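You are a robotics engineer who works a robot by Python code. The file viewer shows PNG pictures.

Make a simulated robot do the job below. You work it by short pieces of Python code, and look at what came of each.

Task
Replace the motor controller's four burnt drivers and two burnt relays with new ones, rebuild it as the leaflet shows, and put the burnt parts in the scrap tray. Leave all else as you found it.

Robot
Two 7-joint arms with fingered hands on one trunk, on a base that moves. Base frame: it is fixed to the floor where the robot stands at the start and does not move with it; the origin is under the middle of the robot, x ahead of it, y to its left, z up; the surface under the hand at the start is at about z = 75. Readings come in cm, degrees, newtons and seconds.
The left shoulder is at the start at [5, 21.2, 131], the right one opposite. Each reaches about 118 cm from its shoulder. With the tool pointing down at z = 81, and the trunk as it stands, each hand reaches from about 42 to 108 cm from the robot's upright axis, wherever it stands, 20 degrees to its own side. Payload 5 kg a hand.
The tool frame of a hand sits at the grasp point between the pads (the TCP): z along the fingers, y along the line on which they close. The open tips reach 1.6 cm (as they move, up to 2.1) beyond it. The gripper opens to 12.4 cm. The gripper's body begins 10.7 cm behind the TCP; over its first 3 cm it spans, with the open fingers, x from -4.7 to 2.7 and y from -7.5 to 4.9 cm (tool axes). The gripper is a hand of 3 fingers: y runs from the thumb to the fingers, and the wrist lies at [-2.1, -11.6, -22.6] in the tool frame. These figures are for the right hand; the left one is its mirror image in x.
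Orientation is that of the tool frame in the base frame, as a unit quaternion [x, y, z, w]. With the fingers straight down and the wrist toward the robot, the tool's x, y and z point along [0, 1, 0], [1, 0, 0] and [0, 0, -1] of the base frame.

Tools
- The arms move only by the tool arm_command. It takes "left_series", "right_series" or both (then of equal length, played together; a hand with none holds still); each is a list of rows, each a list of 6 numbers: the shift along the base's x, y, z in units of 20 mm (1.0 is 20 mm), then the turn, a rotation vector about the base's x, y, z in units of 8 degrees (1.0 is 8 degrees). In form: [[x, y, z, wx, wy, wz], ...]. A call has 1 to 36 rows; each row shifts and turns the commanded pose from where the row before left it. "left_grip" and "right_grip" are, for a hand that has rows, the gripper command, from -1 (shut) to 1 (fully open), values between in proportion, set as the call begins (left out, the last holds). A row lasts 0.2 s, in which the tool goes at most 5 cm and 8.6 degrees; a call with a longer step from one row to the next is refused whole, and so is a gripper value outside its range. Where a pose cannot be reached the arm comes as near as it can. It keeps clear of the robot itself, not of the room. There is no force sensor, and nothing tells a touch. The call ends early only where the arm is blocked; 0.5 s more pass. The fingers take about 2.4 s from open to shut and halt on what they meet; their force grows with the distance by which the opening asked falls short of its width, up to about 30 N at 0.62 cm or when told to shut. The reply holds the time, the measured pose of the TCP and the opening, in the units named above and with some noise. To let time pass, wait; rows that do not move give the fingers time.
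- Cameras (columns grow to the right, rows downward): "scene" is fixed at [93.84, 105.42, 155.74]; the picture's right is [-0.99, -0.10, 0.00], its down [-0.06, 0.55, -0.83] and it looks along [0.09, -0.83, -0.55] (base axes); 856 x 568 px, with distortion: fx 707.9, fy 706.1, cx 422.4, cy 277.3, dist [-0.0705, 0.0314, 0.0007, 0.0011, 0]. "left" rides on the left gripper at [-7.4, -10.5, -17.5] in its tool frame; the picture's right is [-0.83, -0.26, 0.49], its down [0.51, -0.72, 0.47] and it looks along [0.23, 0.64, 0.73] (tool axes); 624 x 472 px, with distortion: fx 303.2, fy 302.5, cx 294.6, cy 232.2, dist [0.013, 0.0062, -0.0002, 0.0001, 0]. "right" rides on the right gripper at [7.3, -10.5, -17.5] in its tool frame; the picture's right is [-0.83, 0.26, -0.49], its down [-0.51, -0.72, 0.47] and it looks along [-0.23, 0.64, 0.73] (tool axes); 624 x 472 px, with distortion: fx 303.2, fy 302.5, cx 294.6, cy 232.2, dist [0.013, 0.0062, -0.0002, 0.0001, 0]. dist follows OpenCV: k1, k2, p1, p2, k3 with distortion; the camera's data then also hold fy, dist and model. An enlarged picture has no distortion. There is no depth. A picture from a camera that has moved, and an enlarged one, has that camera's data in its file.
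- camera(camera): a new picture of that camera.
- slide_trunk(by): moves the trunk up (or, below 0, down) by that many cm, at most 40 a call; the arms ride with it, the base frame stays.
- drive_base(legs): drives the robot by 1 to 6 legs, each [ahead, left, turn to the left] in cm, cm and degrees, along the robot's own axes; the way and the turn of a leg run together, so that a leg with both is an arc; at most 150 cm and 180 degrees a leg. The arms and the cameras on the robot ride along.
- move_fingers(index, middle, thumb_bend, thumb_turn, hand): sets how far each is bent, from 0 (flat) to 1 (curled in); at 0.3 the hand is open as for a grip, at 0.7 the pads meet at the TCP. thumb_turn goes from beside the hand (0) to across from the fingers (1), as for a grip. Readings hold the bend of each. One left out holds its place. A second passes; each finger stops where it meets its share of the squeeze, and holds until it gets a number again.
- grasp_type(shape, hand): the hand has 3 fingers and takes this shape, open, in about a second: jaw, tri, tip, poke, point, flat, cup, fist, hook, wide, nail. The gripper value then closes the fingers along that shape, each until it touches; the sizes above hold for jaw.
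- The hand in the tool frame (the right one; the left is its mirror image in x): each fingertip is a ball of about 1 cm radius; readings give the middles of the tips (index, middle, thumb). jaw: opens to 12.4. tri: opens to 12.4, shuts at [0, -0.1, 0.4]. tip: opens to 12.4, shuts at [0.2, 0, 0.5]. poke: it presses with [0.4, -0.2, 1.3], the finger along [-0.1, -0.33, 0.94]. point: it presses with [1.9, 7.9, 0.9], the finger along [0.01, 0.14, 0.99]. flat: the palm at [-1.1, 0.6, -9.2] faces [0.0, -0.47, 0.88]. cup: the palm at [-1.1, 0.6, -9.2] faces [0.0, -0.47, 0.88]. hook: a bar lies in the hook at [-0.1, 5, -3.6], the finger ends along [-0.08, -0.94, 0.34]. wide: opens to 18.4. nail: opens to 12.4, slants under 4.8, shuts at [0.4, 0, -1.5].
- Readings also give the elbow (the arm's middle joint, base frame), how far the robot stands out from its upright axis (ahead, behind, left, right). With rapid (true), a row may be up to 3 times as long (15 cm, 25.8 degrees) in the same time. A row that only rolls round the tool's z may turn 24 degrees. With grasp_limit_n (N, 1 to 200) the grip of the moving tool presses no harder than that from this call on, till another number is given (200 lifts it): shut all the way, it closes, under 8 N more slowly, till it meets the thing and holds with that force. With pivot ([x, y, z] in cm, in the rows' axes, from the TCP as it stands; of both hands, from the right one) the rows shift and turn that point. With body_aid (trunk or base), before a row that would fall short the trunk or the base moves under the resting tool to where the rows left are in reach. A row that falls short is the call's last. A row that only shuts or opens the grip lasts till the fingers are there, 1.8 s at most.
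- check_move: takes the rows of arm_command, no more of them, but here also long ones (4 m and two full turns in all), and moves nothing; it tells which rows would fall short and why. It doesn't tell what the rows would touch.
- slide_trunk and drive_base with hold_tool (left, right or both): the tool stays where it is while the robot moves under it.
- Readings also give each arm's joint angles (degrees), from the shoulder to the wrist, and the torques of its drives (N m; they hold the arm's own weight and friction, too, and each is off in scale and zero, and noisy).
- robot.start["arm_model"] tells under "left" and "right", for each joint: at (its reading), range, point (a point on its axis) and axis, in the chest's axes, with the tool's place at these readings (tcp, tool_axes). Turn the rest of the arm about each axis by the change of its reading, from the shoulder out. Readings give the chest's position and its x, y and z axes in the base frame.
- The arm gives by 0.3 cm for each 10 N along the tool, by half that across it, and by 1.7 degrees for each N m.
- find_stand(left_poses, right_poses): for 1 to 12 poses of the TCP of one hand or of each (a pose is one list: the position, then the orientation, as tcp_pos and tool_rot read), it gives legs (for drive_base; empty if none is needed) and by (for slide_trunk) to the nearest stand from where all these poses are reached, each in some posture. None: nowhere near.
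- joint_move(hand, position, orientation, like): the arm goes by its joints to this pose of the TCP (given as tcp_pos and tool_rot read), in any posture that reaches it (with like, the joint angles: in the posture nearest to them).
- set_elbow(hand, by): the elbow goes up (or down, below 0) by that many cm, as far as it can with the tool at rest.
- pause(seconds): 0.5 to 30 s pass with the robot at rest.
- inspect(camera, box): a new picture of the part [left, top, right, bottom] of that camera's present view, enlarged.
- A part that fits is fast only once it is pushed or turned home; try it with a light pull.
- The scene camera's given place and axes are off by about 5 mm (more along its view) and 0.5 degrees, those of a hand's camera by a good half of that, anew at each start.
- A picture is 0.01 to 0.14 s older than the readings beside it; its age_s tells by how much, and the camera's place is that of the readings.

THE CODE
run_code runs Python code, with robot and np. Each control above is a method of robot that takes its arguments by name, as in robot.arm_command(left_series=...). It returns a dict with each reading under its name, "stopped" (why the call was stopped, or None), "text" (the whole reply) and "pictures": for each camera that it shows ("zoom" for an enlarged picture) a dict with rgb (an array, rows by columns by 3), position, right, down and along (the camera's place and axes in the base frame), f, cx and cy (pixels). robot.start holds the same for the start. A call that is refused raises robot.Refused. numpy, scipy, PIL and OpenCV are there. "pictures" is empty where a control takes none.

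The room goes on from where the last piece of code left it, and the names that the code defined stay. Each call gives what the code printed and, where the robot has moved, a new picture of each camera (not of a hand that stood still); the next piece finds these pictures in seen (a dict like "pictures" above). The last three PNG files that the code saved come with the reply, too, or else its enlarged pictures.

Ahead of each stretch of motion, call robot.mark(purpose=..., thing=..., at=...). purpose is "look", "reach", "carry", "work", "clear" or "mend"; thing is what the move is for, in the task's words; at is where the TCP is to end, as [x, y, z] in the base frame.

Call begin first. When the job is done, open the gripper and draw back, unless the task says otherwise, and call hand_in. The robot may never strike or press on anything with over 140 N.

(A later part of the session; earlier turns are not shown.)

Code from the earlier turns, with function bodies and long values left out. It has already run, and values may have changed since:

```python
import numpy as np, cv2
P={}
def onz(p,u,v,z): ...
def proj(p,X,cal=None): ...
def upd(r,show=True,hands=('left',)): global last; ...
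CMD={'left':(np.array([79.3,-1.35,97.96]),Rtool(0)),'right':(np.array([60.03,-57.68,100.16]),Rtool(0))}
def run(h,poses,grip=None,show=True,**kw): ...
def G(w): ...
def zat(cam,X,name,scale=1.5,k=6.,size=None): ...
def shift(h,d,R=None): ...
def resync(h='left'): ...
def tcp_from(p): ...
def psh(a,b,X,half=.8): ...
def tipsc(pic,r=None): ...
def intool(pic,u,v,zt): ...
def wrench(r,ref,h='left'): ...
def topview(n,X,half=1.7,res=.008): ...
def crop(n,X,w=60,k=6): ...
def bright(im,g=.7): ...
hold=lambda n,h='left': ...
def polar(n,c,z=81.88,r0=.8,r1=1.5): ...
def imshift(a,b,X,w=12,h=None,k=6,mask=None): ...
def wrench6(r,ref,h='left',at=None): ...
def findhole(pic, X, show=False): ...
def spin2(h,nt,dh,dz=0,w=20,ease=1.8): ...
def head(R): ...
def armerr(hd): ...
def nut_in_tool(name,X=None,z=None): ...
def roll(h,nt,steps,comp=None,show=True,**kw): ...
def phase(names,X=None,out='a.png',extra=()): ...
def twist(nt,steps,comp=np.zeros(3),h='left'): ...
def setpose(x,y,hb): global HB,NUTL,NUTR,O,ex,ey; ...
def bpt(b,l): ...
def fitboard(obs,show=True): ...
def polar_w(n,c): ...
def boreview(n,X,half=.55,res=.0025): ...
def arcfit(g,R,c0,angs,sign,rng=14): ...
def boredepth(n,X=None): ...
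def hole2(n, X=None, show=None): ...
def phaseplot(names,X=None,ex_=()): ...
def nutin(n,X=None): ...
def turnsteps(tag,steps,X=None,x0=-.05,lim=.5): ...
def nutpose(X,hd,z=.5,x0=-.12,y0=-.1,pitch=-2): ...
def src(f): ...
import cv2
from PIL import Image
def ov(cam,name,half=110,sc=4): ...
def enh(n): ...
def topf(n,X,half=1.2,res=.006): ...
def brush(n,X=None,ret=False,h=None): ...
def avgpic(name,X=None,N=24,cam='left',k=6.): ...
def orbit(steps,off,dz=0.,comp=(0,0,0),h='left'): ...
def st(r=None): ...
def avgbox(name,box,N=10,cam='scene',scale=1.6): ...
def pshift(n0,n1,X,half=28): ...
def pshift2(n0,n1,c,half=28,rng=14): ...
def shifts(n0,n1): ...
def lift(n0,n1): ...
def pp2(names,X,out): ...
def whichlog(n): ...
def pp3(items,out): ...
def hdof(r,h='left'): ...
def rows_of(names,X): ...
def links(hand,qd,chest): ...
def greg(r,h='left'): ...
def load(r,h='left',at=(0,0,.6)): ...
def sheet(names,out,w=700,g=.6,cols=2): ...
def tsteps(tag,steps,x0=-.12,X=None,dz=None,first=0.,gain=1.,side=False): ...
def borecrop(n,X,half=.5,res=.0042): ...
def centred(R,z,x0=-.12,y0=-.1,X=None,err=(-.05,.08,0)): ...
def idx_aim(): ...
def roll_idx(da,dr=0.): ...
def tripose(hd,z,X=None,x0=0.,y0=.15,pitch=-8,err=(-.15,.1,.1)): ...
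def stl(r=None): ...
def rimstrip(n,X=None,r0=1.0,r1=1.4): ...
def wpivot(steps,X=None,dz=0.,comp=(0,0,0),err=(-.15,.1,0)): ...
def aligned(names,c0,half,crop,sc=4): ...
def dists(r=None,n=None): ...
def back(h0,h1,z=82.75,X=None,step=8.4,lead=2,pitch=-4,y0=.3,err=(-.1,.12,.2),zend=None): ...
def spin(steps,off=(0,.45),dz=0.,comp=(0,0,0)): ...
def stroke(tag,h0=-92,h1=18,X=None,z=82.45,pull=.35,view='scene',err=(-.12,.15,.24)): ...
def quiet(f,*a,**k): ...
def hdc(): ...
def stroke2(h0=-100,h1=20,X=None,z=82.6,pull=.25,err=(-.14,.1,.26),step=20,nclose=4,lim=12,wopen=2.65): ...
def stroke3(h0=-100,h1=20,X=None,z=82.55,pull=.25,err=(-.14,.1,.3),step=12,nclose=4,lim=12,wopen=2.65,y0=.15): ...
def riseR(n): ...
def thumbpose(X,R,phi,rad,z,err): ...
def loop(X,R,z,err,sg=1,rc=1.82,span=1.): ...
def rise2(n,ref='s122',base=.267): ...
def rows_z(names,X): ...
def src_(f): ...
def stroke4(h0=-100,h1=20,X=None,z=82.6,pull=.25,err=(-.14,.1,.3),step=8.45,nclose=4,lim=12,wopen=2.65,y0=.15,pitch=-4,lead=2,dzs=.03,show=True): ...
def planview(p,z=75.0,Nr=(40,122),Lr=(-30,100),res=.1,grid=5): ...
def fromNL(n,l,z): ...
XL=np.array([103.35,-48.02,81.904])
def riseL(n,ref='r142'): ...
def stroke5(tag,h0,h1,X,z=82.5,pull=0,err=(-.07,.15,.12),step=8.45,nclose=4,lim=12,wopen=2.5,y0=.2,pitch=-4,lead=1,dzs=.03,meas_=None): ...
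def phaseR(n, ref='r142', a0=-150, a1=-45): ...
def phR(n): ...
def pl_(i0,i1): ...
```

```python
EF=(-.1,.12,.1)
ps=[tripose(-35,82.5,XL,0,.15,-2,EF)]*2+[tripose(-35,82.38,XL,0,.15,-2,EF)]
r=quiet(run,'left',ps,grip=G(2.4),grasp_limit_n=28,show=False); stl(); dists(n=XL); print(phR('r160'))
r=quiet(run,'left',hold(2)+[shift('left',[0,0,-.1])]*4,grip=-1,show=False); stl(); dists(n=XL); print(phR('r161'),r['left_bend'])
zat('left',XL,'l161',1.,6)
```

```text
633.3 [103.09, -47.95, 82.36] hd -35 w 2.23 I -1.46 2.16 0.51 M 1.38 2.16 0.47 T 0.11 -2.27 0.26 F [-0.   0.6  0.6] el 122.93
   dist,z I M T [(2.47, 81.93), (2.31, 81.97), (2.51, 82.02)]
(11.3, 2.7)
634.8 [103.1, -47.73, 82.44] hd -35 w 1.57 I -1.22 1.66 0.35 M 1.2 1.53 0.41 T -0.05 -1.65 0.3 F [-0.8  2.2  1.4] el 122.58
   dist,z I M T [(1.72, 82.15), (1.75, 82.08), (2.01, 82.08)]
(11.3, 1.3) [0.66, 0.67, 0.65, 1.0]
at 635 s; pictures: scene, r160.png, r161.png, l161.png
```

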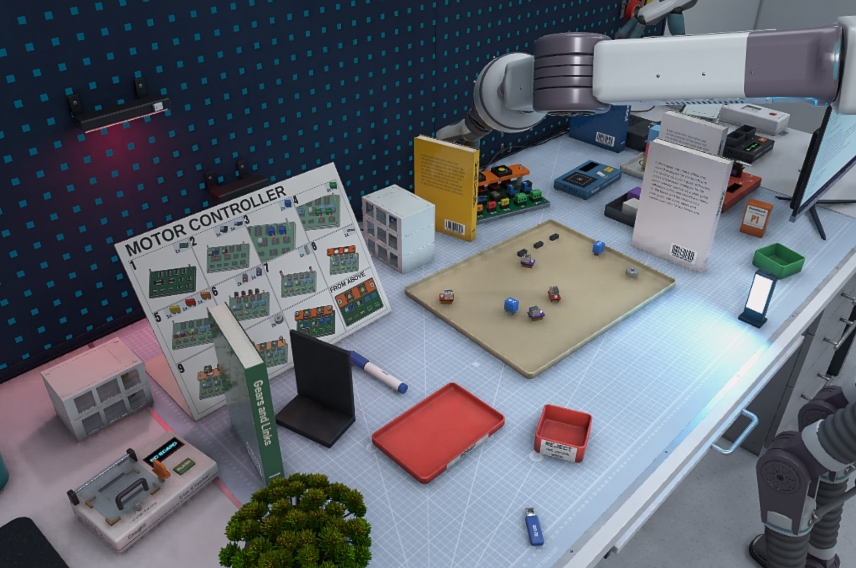

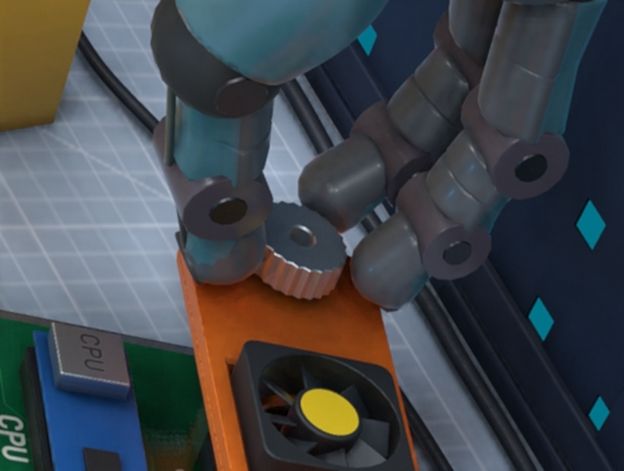

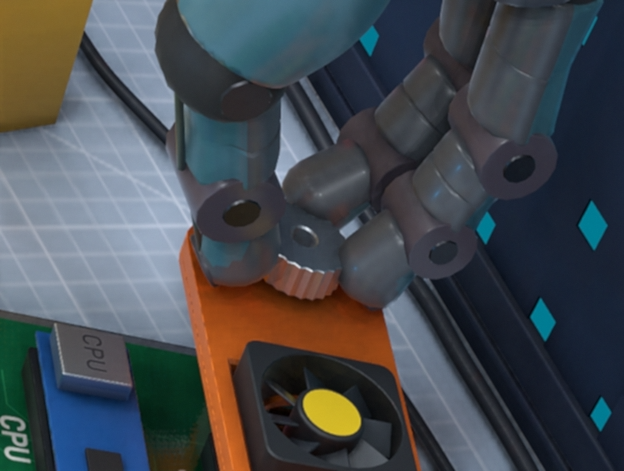

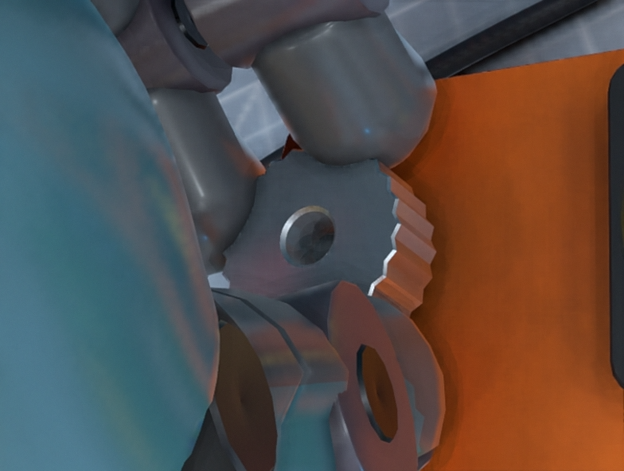

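```python
for i in range(2):
    r=quiet(run,'left',wpivot([7.5],XL,err=(EF[0],EF[1],0)),show=False); stl(); dists(n=XL); zat('left',XL,'l162_%d'%i,1.,6); print(phR('r162_%d'%i),'tz',round(load(r)[1],3))
Image.fromarray(rows_of(['l142','l143','l159','l161','l162_0','l162_1'],XL)).save('sh.png')
```

```text
635.5 [103.1, -47.92, 82.49] hd -28 w 1.49 I -1.27 1.55 0.34 M 1.29 1.47 0.43 T 0.31 -1.67 0.23 F [0.  5.1 0.2] el 122.7
   dist,z I M T [(1.83, 82.2), (1.75, 82.11), (1.95, 82.21)]
(13.5, 1.0) tz 0.099
636.0 [102.95, -47.92, 82.45] hd -20 w 1.47 I -1.27 1.55 0.34 M 1.32 1.61 0.39 T 0.4 -1.81 0.31 F [1.6 3.5 1.8] el 122.39
   dist,z I M T [(1.75, 82.17), (1.76, 82.12), (2.24, 82.07)]
(0.7, 1.2) tz 0.17
at 636 s; pictures: scene, left, l162_1.png, r162_1.png, sh.png
```

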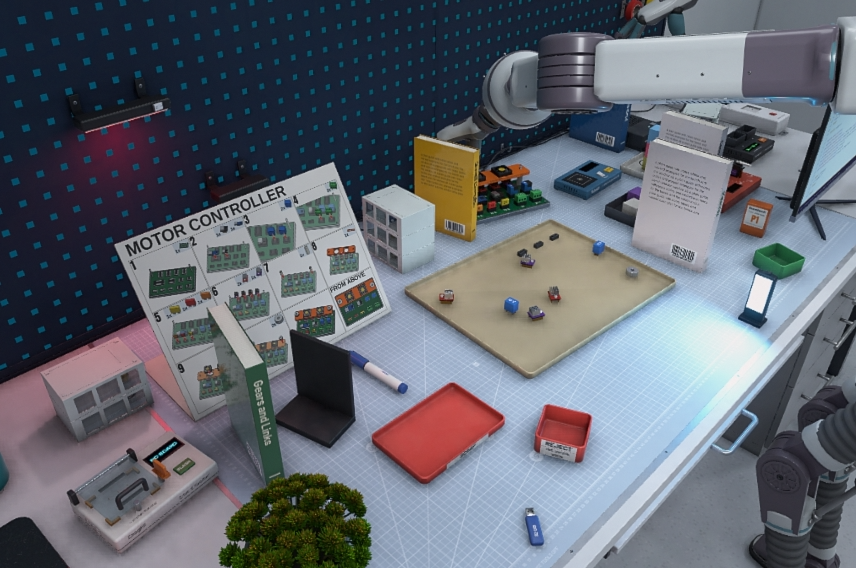

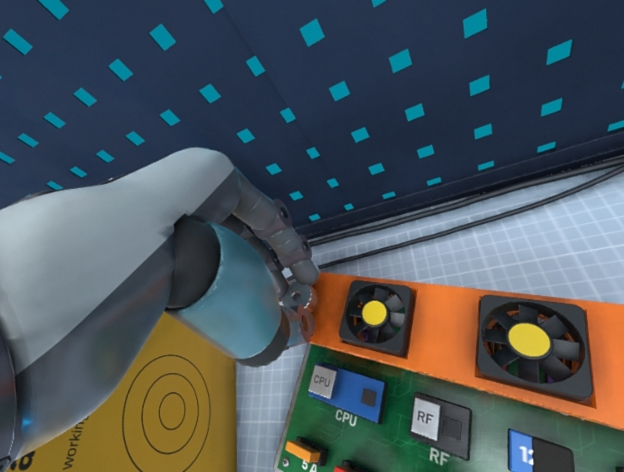

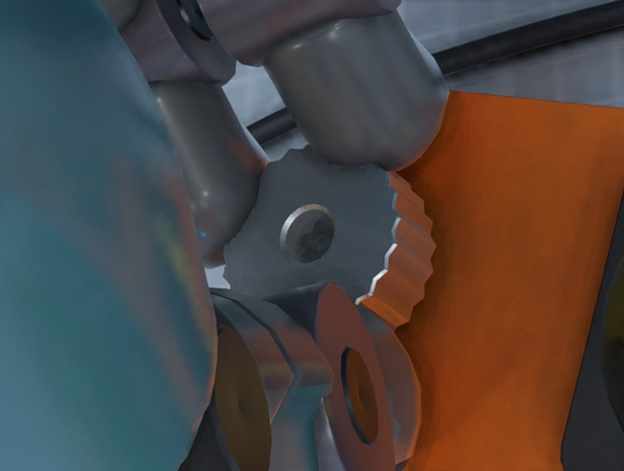

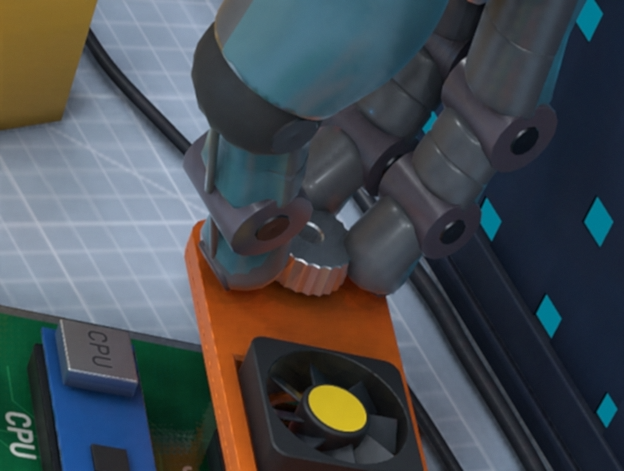

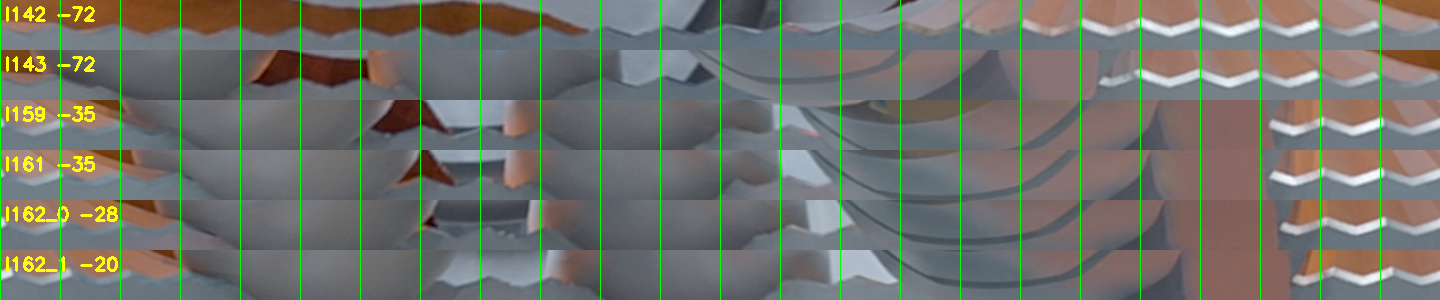

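```python
for i in range(2):
    r=quiet(run,'left',wpivot([3.75]*6,XL,dz=-.03,err=(EF[0],EF[1],0)),show=False); stl(); dists(n=XL); zat('left',XL,'l163_%d'%i,1.,6); print(phR('r163_%d'%i),'tz',round(load(r)[1],3))
Image.fromarray(rows_of(['l161','l162_0','l162_1','l163_0','l163_1'],XL)).save('sh.png')
```

```text
637.8 [103.0, -47.88, 82.46] hd 3 w 1.47 I -1.26 1.61 0.35 M 1.2 1.42 0.43 T 0.06 -1.82 0.27 F [-2.5  4.3  1.8] el 121.31
   dist,z I M T [(1.69, 82.16), (1.74, 82.07), (2.16, 82.13)]
(13.9, 0.1) tz 0.201
639.4 [102.95, -47.91, 82.47] hd 25 w 1.47 I -1.23 1.73 0.35 M 1.19 1.35 0.43 T 0.03 -1.77 0.35 F [-4.5  3.6  1.2] el 119.74
   dist,z I M T [(1.72, 82.18), (1.8, 82.09), (2.09, 82.06)]
(1.1, 1.1) tz -0.04
at 639 s; pictures: scene, left, l163_1.png, r163_1.png, sh.png
```

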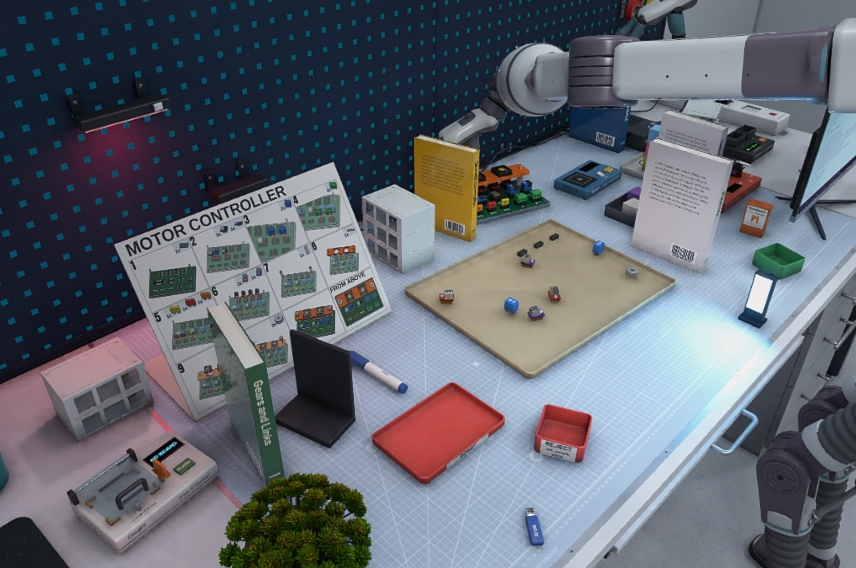

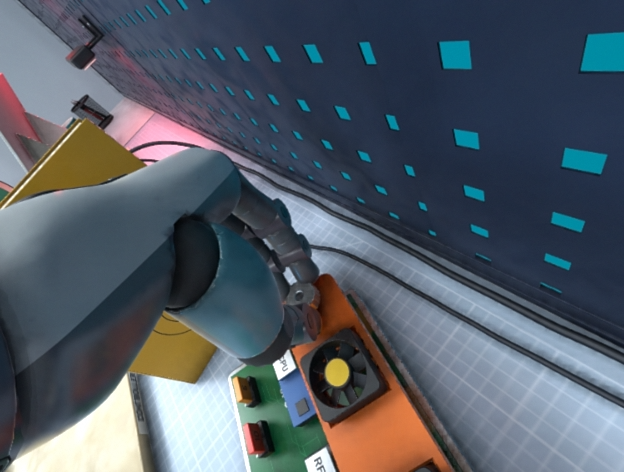

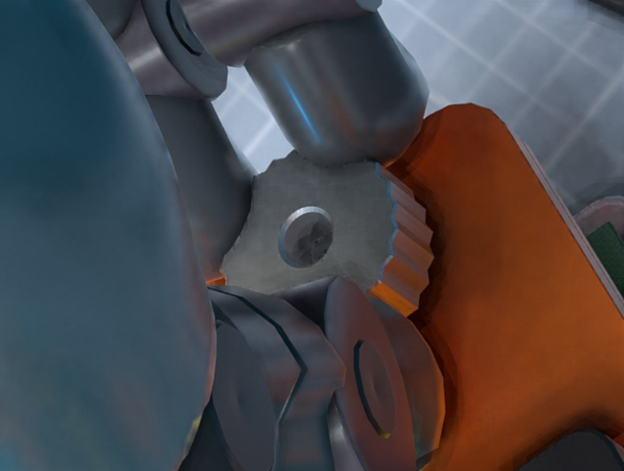

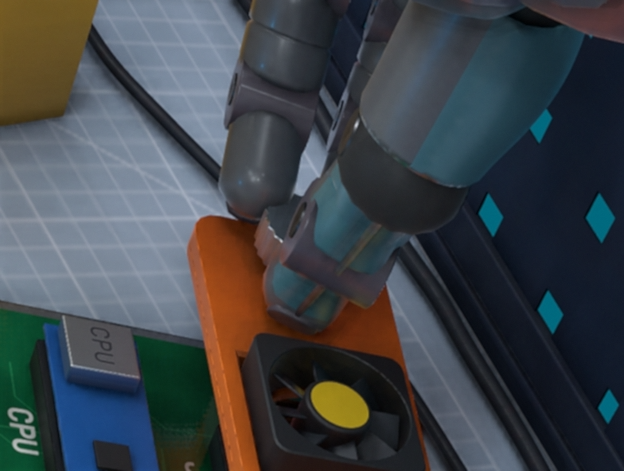

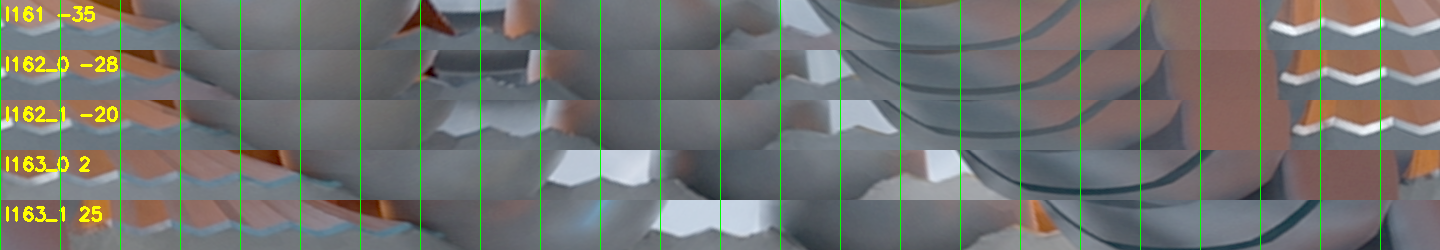

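```python
hs_=[hole2(n_,XL) for n_ in ['l159','l161','l162_0','l162_1','l163_0','l163_1']]; print(np.round(hs_,2)); XL=np.mean(hs_,0); print(XL)
robot.mark(purpose='work',thing='left thumb nut',at=[103.3,-48.0,82.5])
for i in range(2):
    r,v=stroke5('r16%d'%(4+i),-72,28,XL,z=82.45,nclose=4,dzs=.0,lim=18,pitch=-3,err=(-.1,.12,.14),meas_=riseL); dists(n=XL)
    if r['stopped'] or r['left_elbow'][2]<116: break
```

```text
[[103.39 -48.04  81.9 ]
 [103.43 -47.98  81.9 ]
 [103.35 -48.03  81.9 ]
 [103.42 -48.01  81.9 ]
 [103.57 -47.89  81.9 ]
 [103.35 -47.96  81.9 ]]
[103.419 -47.984  81.904]
   riseL r164 0.027 nut [-0.79  6.03] cpu [-0.46  7.08] plate [1.2  8.03] k [ 12.2 -29.1]
648.1 [103.02, -48.02, 82.53] hd 28 w 1.51 I -1.23 1.82 0.5 M 1.25 1.38 0.33 T 0.07 -1.81 0.34 F [-4.4  3.3 -1. ] el 119.17
   dist,z I M T [(1.82, 82.12), (1.74, 82.26), (2.17, 82.11)]
   riseL r165 0.052 nut [-0.61  5.88] cpu [-0.31  7.79] plate [0.54 8.28] k [ 12.2 -29.1]
657.6 [103.16, -47.61, 82.51] hd 28 w 0.8 I -1.26 1.61 0.49 M 1.33 0.83 0.21 T 1.36 -0.83 0.0 F [-10.9  -1.5   1. ] el 119.08
   dist,z I M T [(1.78, 82.1), (1.95, 82.34), (2.01, 82.47)]
at 658 s; pictures: scene, left, r164.png, r165.png
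```

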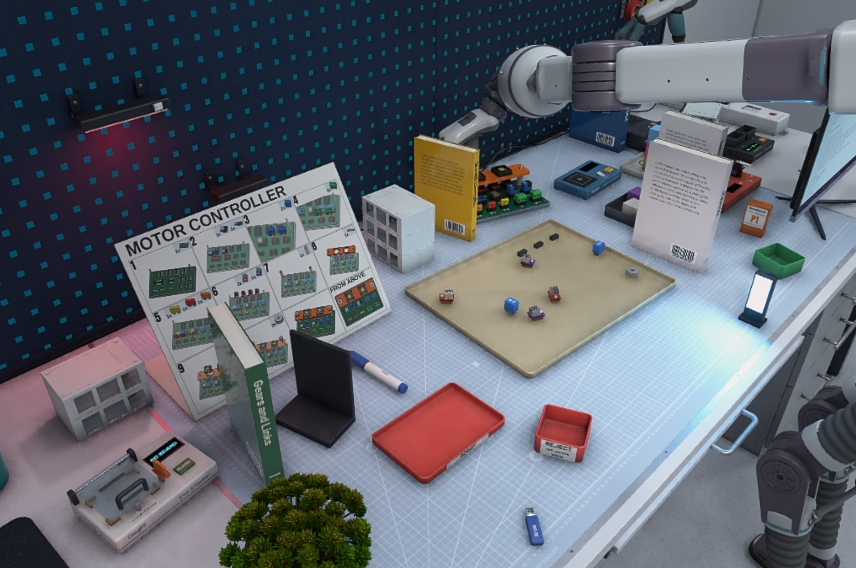

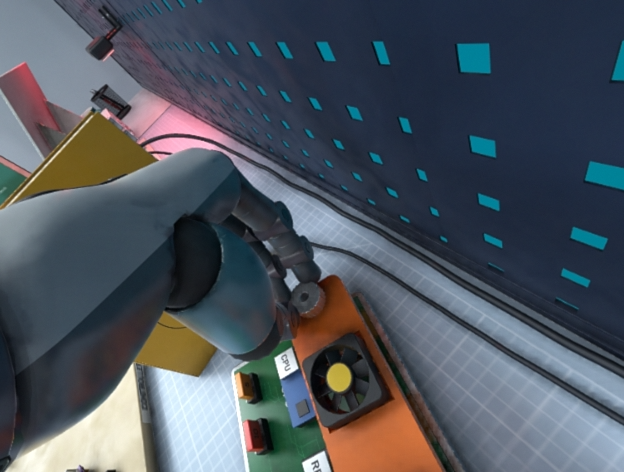

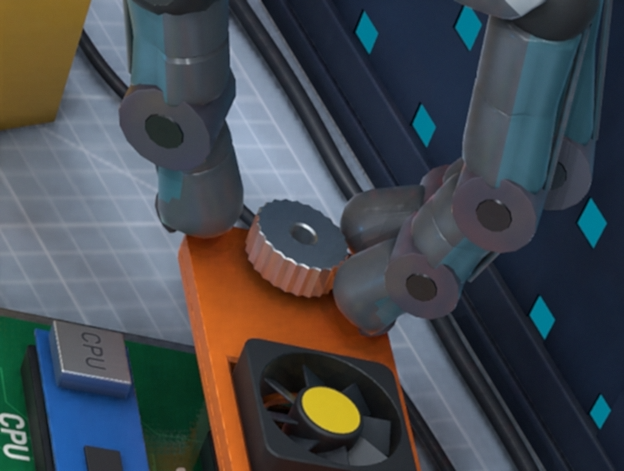

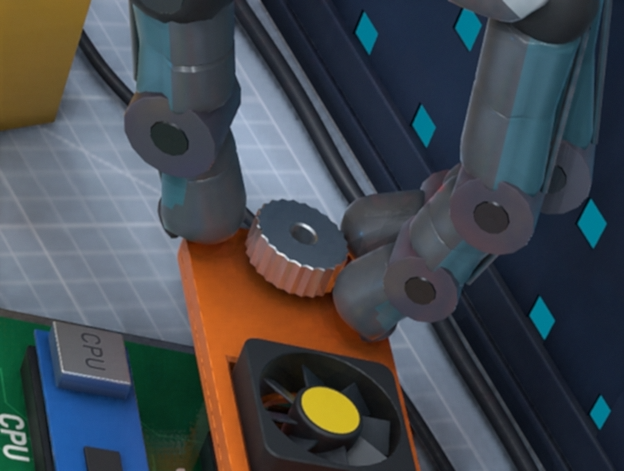

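```python
XL=np.array([103.36,-48.0,81.904])
def riseL(n,ref='r142'):
    zat('right',XL0,n,1.,8)
    e=pshift2(ref,n,(304,228),14,30); f=pshift2(ref,n,(100,350),36,30); g_=pshift2(ref,n,(62,100),30,30)
    k=proj(P[ref],XL0+[0,0,1])[0]-proj(P[ref],XL0)[0]; d=np.array(e)-np.array(f); v=float(d@k/(k@k))
    print('   riseL',n,round(v,3),'side',round(float((d[0]*k[1]-d[1]*k[0])/(k@k)),3),'board-bench px',np.round(f-g_,1)); return v
XL0=np.array([103.35,-48.02,81.904])
for i in range(3):
    r,v=stroke5('r16%d'%(6+i),-72,28,XL,z=82.5,nclose=4,dzs=.02,lim=12,pitch=-3,err=(-.1,.1,.14),meas_=riseL,lead=2 if i==0 else 1); dists(n=XL)
    if r['stopped'] or r['left_elbow'][2]<116 or abs(load(r)[0][0])>8: break
```

```text
riseL r166 0.046 side -0.032 board-bench px [3.3 0.5]
666.2 [102.94, -48.11, 82.44] hd 28 w 1.91 I -1.24 1.96 0.44 M 1.31 1.86 0.44 T 0.03 -1.67 0.23 F [-0.   5.  -1.4] el 118.57
   dist,z I M T [(1.93, 82.1), (2.03, 82.08), (2.08, 82.13)]
   riseL r167 0.069 side -0.022 board-bench px [3.6 0.7]
674.3 [102.83, -48.25, 82.65] hd 28 w 1.76 I -1.24 1.96 0.44 M 1.24 1.76 0.37 T -0.02 -1.73 0.29 F [-0.2  5.  -2.4] el 118.99
   dist,z I M T [(1.85, 82.32), (1.74, 82.37), (2.3, 82.27)]
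   riseL r168 0.116 side -0.006 board-bench px [3.4 0.7]
681.8 [102.91, -48.18, 82.56] hd 28 w 1.93 I -1.24 1.96 0.44 M 1.3 1.76 0.38 T 0.06 -1.66 0.28 F [-3.1  5.7 -1.8] el 119.23
   dist,z I M T [(1.91, 82.22), (1.87, 82.26), (2.13, 82.2)]
at 682 s; pictures: scene, left, r166.png, r167.png, r168.png
```

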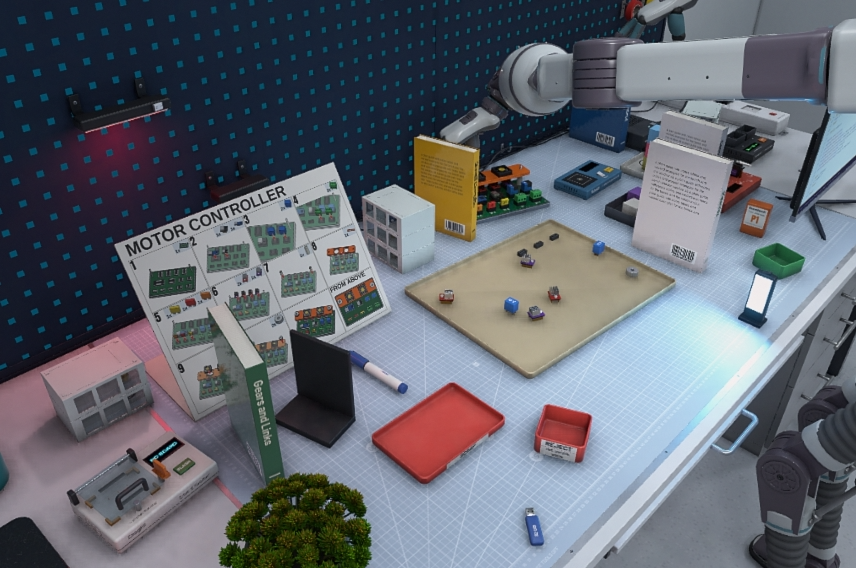

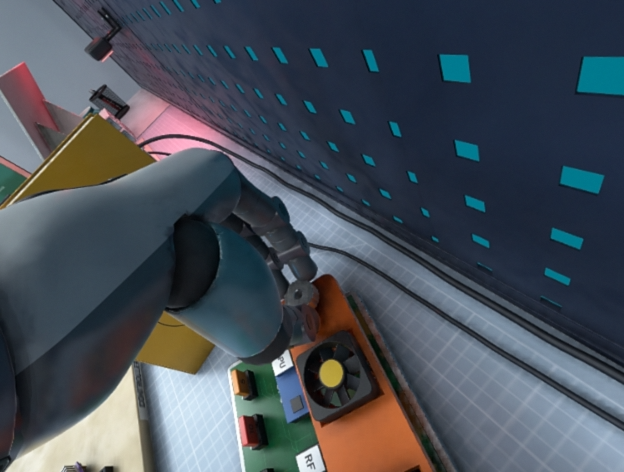

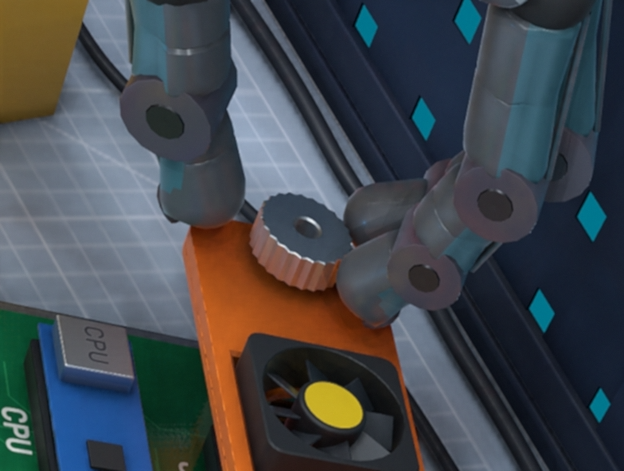

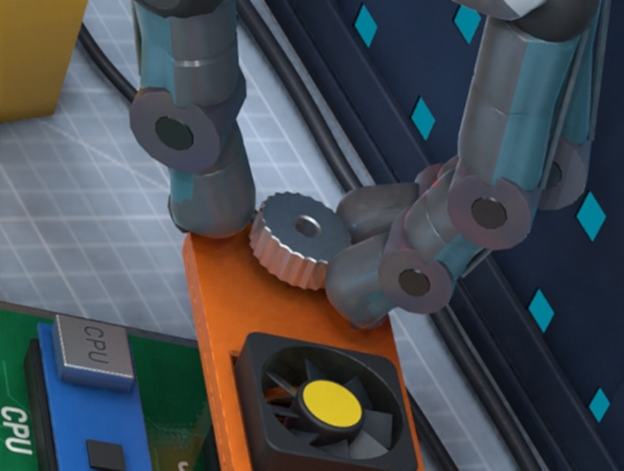

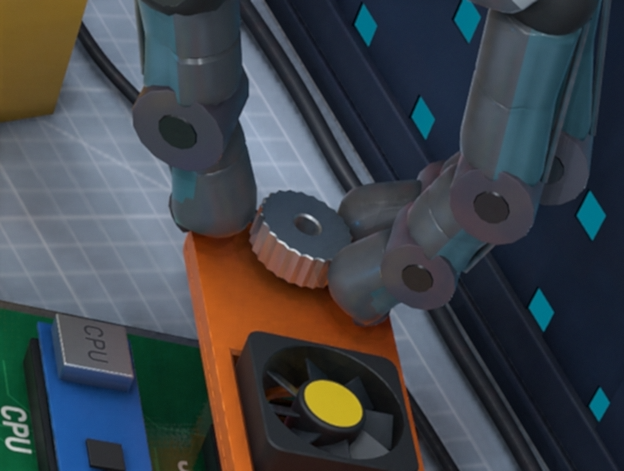

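```python
XL=np.array([103.31,-48.02,81.904])
for i in range(6):
    r,v=stroke5('r17%d'%i,-72,28,XL,z=82.52,nclose=4,dzs=.03,lim=12,pitch=-3,err=(-.1,.1,.14),meas_=riseL)
    if r['stopped'] or r['left_elbow'][2]<116 or np.hypot(*load(r)[0][:2])>9 or v>.36: break
```

```text
riseL r170 0.136 side -0.041 board-bench px [3.1 0.4]
689.2 [102.95, -47.58, 82.45] hd 28 w 1.25 I -1.2 1.94 0.51 M 1.17 0.87 0.34 T 0.79 -1.04 0.16 F [-9.4 -1.8 -2. ] el 118.37
at 689 s; pictures: scene, left, r170.png
```

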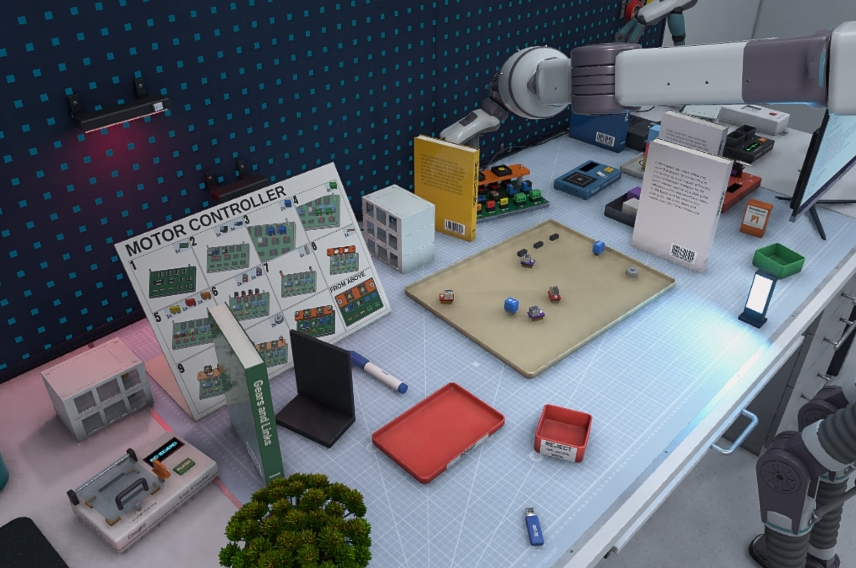

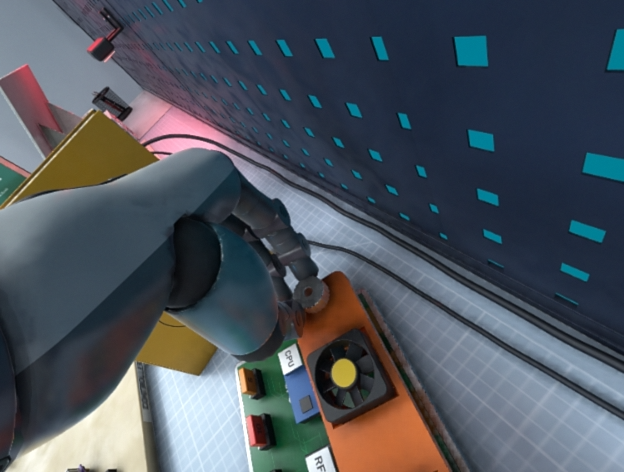

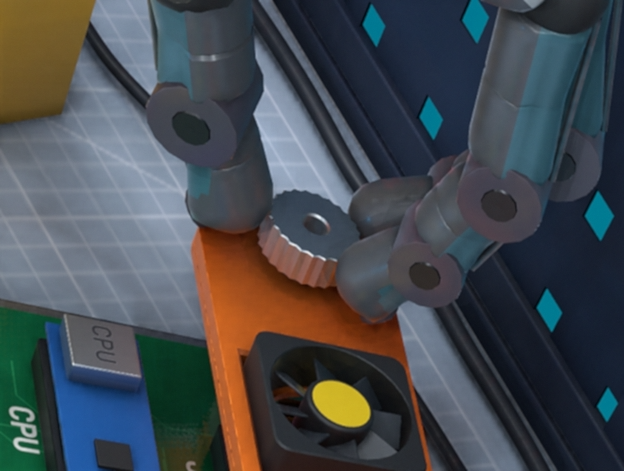

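```python
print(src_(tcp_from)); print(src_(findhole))
r=quiet(run,'left',back(hdc(),-72,z=82.65,X=np.array([103.42,-48.08,81.9]),step=8.45,y0=.2,err=(-.1,.1,.14),zend=82.52,lead=2,pitch=-3),grip=G(2.6),show=False,grasp_limit_n=12); stl()
v=riseL('r171')
Xr=np.array([103.4,-48.05,81.904+v]); zat('left',Xr,'l171',1.3,6)
h_=hole2('l171',Xr); p_,R_=tcp_from('l171'); print(h_,R_.T@(h_-p_),p_-CMD['left'][0])
im=np.array(Image.open('l171.png')); u_,v_=proj('l171',h_)[0]; cv2.circle(im,(int(u_),int(v_)),3,(255,0,0),-1); Image.fromarray(im).save('l171.png')
```

```text
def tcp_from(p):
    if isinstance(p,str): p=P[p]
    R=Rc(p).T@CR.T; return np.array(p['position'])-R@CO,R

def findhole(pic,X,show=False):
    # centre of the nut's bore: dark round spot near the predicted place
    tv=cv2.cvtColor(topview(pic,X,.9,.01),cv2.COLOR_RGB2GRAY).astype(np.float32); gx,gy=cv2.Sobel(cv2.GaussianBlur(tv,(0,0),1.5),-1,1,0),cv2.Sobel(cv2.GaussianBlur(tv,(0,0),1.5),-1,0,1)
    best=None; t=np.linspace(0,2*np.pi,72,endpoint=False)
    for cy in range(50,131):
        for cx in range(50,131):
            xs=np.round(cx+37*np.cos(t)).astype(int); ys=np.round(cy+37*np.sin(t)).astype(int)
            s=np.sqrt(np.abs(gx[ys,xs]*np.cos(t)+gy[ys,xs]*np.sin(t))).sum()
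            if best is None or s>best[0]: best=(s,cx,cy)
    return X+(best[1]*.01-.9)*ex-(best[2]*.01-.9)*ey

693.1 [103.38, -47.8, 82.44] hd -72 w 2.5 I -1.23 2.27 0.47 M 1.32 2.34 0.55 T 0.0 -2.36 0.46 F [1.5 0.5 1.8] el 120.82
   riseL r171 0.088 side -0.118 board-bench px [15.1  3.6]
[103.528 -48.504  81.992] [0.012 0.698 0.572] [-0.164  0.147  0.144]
at 693 s; pictures: scene, left, r171.png, l171.png
```

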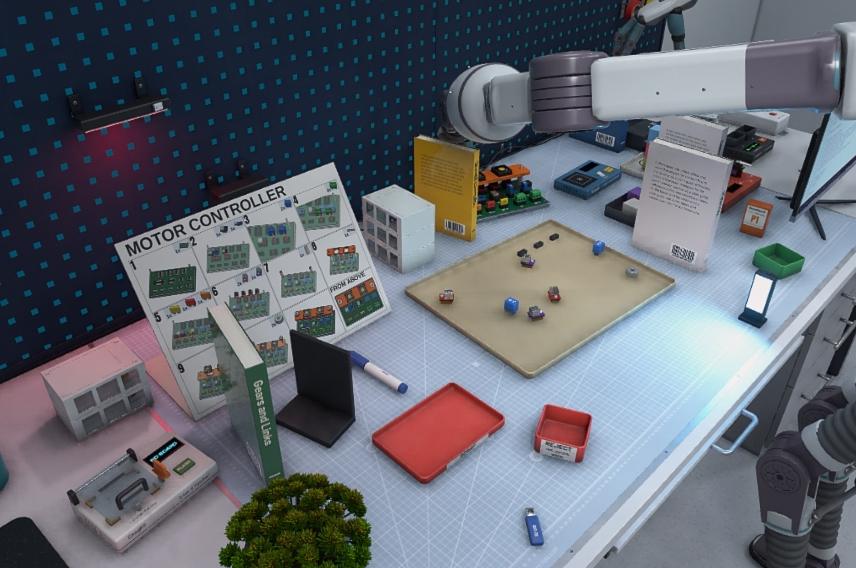

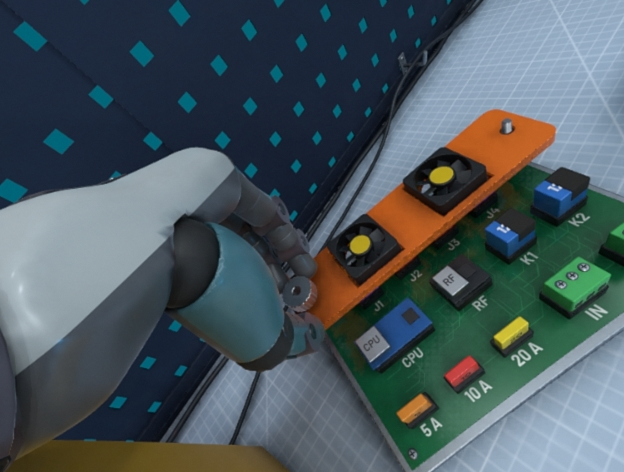

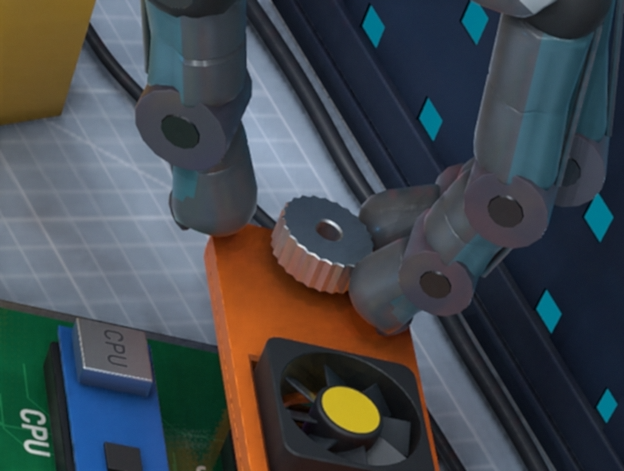

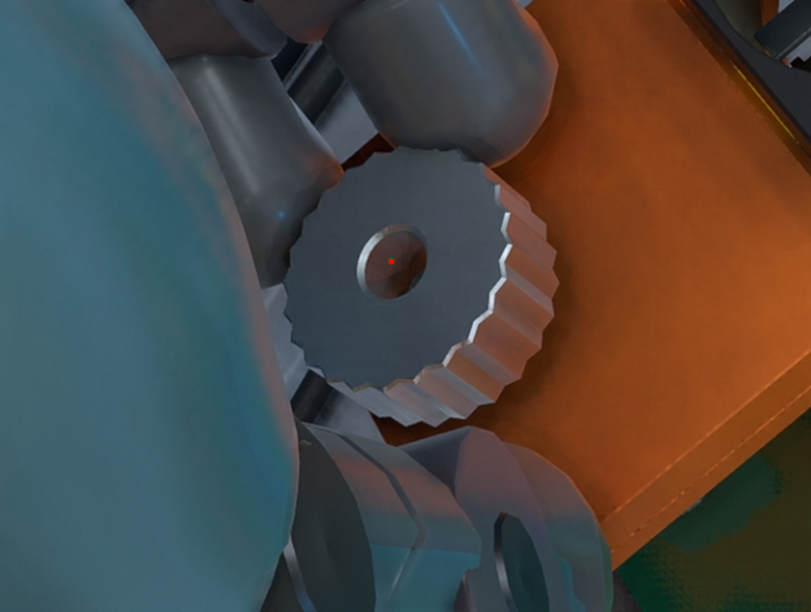

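```python
RISE=.16; XL=np.array([103.53,-48.47,81.904]); EF=np.array([-.16,.147,.14])
def riseL(n,ref='r171',base=.16):
    zat('right',XL0,n,1.,8)
    e=pshift2(ref,n,(329,229),14,30); f=pshift2(ref,n,(112,352),36,30); g_=pshift2(ref,n,(72,100),30,30)
    k=proj(P[ref],XL0+[0,0,1])[0]-proj(P[ref],XL0)[0]; d=np.array(e)-np.array(f); v=base+float(d@k/(k@k))
    print('   riseL',n,round(v,3),'side',round(float((d[0]*k[1]-d[1]*k[0])/(k@k)),3),'board-bench px',np.round(f-g_,1)); return v
def seenut(tag,X,rise):
    Xr=np.array([X[0],X[1],81.904+rise]); zat('left',Xr,tag,1.,6); h_=hole2(tag,Xr); p_,R_=tcp_from(tag); t=R_.T@(h_-p_)
    return h_,t,p_-CMD['left'][0]
def turn6(tag,h1,X,rise,z,x0=.08,y0=.2,lim=9,nclose=4,dzs=.03,pull=0,comp=(0,0,0),step=8.45):
    h_,t,e=seenut('l'+tag,X,rise); p,R=CMD['left']; d=R@np.array([t[0]-x0,t[1]-y0,0]); d[2]=0
    d[2]=float(np.clip(z-p[2]-e[2],-.2,.2)) if load(last)[0][2]<2.5 else 0.
    piv=h_-np.array([e[0],e[1],0]); CMD['left']=(p+d,R); h0=hdc(); n=int(np.ceil(abs(h1-h0)/step))
    ps=hold(nclose)+wpivot([(h1-h0)/n]*n,piv,dz=dzs*np.sign(h1-h0),comp=comp,err=(0,0,0)); CMD['left']=(p,R)
    if pull: ps.append((ps[-1][0]+[0,0,pull],ps[-1][1]))
    r=quiet(run,'left',ps,grip=-1,show=False,grasp_limit_n=lim)
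    print('  nut',np.round(h_[:2],2),'in tool',np.round(t[:2],2),'err',np.round(e,2),'' if not r['stopped'] else r['stopped']); stl()
    return r,h_,e
def ret6(h0,X,z,e,x0=.08,y0=.2,wopen=2.55,pitch=-3,lead=1,step=8.45):
    h1=hdc(); n=int(np.ceil(abs(h1-h0)/step)); hs=np.linspace(h1,h0,n+1)[1:]
    ps=hold(lead)+[tripose(h,z+(.1 if i<n-1 else 0),X,x0,y0,pitch,e) for i,h in enumerate(hs)]
    return quiet(run,'left',ps,grip=G(wopen),show=False)
r,h_,e=turn6('172',28,XL,RISE,82.52); XL[:2]=(XL[:2]+h_[:2])/2
for i in range(2):
    if r['stopped'] or np.hypot(*load(r)[0][:2])>7: break
    r=ret6(-72,XL,82.52,EF); RISE=riseL('r17%d'%(3+i))
    r,h_,e=turn6('17%d'%(3+i),28,XL,RISE,82.52); XL[:2]=(XL[:2]+h_[:2])/2
```

```text
nut [103.49 -48.48] in tool [-0.02  0.66] err [-0.16  0.15  0.14] 
696.9 [103.04, -48.47, 82.55] hd 28 w 1.51 I -1.2 2.12 0.51 M 1.28 1.15 0.27 T 0.65 -1.41 0.21 F [-6.1  2.3  0.6] el 119.17
   riseL r173 0.098 side -0.071 board-bench px [15.2  3.6]
  nut [103.04 -48.54] in tool [-0.44  0.06] err [-0.09  0.11  0.12] 
704.5 [102.77, -48.96, 82.61] hd 28 w 1.88 I -1.34 2.29 0.46 M 1.27 2.14 0.4 T -0.12 -1.37 0.3 F [7.3 3.9 0.9] el 118.88
at 704 s; pictures: scene, left, l172.png, r173.png, l173.png
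```

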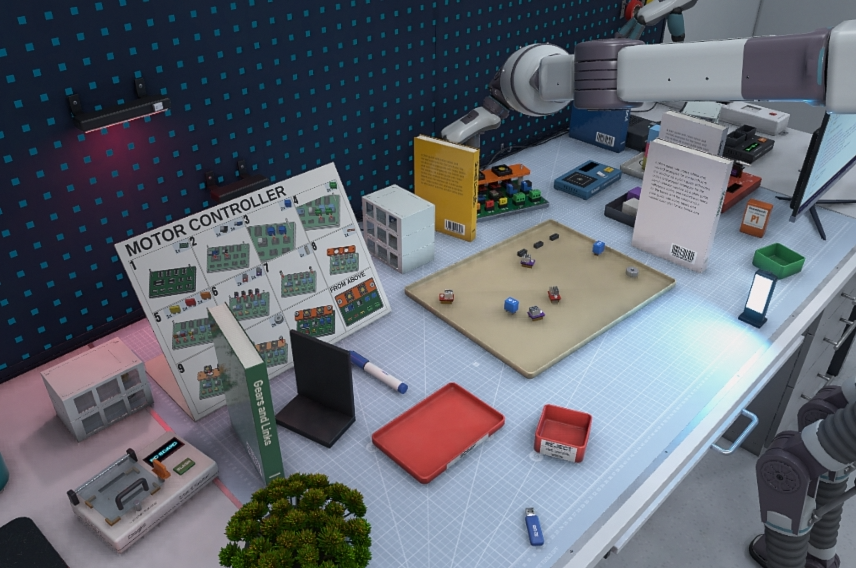

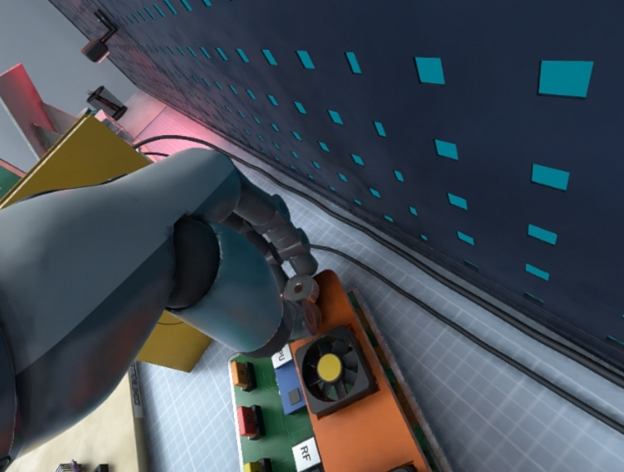

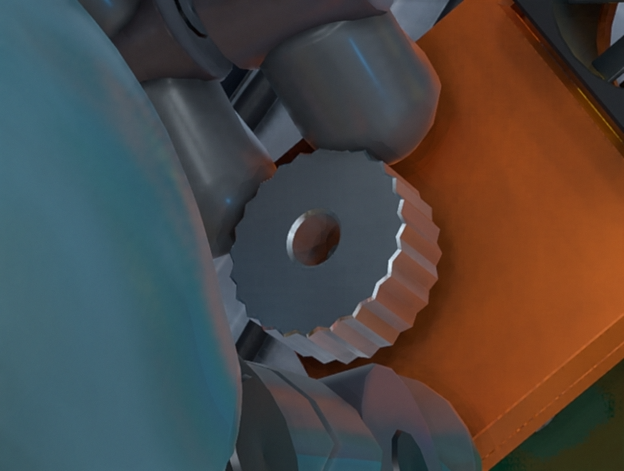

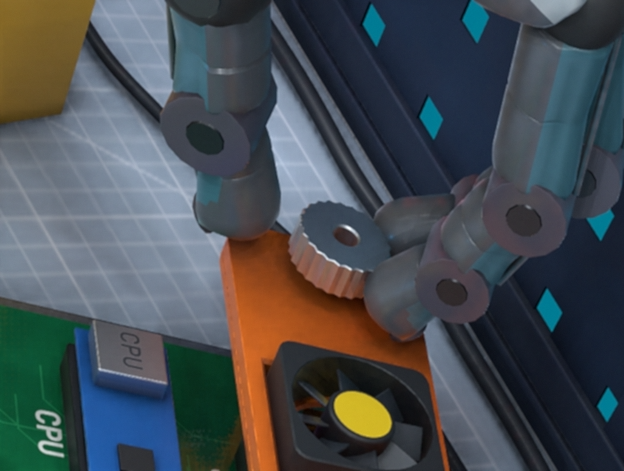

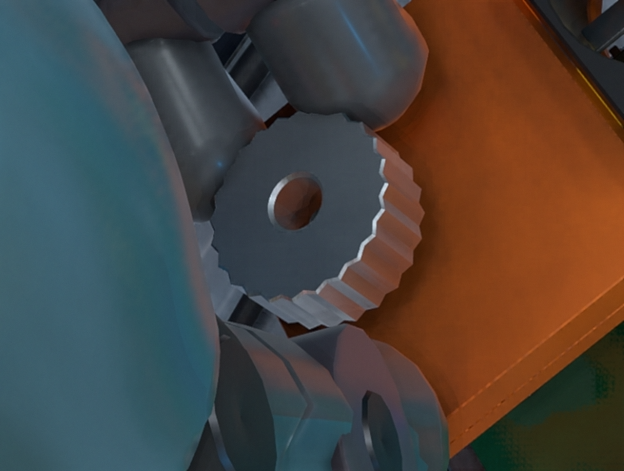

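```python
def holeT(n,z,ref='l172',c=(313,237),half=36):
    A=cv2.cvtColor(P[ref]['rgb'],cv2.COLOR_RGB2GRAY).astype(np.float32)[c[1]-half:c[1]+half,c[0]-half:c[0]+half]
    m=cv2.matchTemplate(cv2.cvtColor(P[n]['rgb'],cv2.COLOR_RGB2GRAY).astype(np.float32),A,cv2.TM_CCOEFF_NORMED)
    m2=m[90:310,170:390]; y,x=np.unravel_index(m2.argmax(),m2.shape); return onz(n,x+170+half,y+90+half,z),float(m2.max())
for n_,rs in [('l172',.16),('l173',.19)]: print(holeT(n_,81.904+rs))
zat('left',np.array([103.7,-48.9,82.1]),'l174',1.,6); zat('right',XL0,'r174',1.,8); print(pshift2('r171','r174',(112,352),36,40)-pshift2('r171','r174',(72,100),30,30))
```

```text
(array([103.487, -48.471,  82.064]), 0.9999997019767761)
(array([103.695, -48.925,  82.094]), 0.9821949005126953)
[15.52  4.02]
at 704 s; pictures: l174.png, r174.png
```

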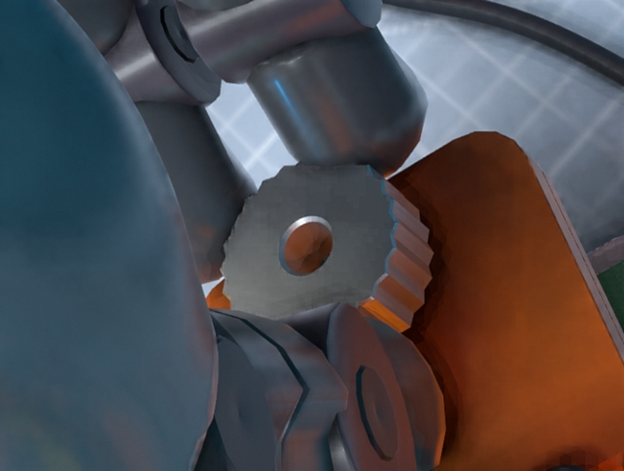

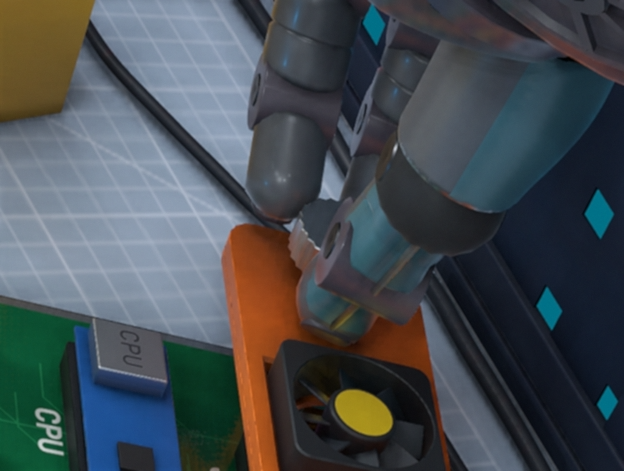

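```python
XL=np.array([103.69,-48.92,81.904]); EF=np.array([-.12,.12,.14]); RISE=.21
def riseL(n,ref='r173',base=.19):
    zat('right',XL0,n,1.,8)
    e=pshift2(ref,n,(346,235),14,30); f=pshift2(ref,n,(127,356),36,30); g_=pshift2(ref,n,(72,100),30,30)
    k=proj(P[ref],XL0+[0,0,1])[0]-proj(P[ref],XL0)[0]; d=np.array(e)-np.array(f); v=base+float(d@k/(k@k))
    print('   riseL',n,round(v,3),'side',round(float((d[0]*k[1]-d[1]*k[0])/(k@k)),3),'board-bench px',np.round(f-g_,1)); return v
def seenut(tag,X,rise):
    Xr=np.array([X[0],X[1],81.904+rise]); zat('left',Xr,tag,1.,6); h_,sc_=holeT(tag,Xr[2]); p_,R_=tcp_from(tag); t=R_.T@(h_-p_)
    if sc_<.8: print('weak match',sc_)
    return h_,t,p_-CMD['left'][0]
def turn6(tag,h1,X,rise,z,x0=.08,y0=.2,lim=9,nclose=4,dzs=.03,pull=0,comp=(0,0,0),step=8.45):
    h_,t,e=seenut('l'+tag,X,rise); p,R=CMD['left']; d=R@np.array([t[0]-x0,t[1]-y0,0]); d[2]=0
    if np.linalg.norm(d)>.25:
        print('  recentre',np.round(d,2)); quiet(run,'left',[(p+d,R)],show=False); h_,t,e=seenut('l'+tag,h_,rise); p,R=CMD['left']
    dz=float(np.clip(z-p[2]-e[2],-.2,.2)) if load(last)[0][2]<2.5 else 0.
    piv=h_-np.array([e[0],e[1],0]); CMD['left']=(p+[0,0,dz],R); h0=hdc(); n=int(np.ceil(abs(h1-h0)/step))
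    ps=hold(nclose)+wpivot([(h1-h0)/n]*n,piv,dz=dzs*np.sign(h1-h0),comp=comp,err=(0,0,0)); CMD['left']=(p,R)
    if pull: ps.append((ps[-1][0]+[0,0,pull],ps[-1][1]))
    r=quiet(run,'left',ps,grip=-1,show=False,grasp_limit_n=lim)
    print('  nut',np.round(h_[:2],2),'in tool',np.round(t[:2],2),'err',np.round(e,2),'' if not r['stopped'] else r['stopped']); stl()
    return r,h_,e
for i in range(3):
    r=ret6(-72,XL,82.52,EF,lead=2 if i==0 else 1); RISE=riseL('r17%d'%(5+i))
    r,h_,e=turn6('17%d'%(5+i),28,XL,RISE,82.52); XL[:2]=(XL[:2]+h_[:2])/2
    if r['stopped'] or np.hypot(*load(r)[0][:2])>6: break
```

```text
riseL r175 0.178 side 0.019 board-bench px [ 0.1 -0.3]
  recentre [ 0.11 -0.32  0.  ]
  nut [103.64 -48.91] in tool [0.01 0.36] err [-0.26  0.62  0.17] 
713.1 [103.49, -49.15, 82.53] hd 28 w 1.38 I -1.29 1.53 0.43 M 1.36 1.77 0.52 T 0.13 -1.85 0.44 F [-9.1 -0.5  2.1] el 119.21
at 713 s; pictures: scene, left, r175.png, l175.png
```

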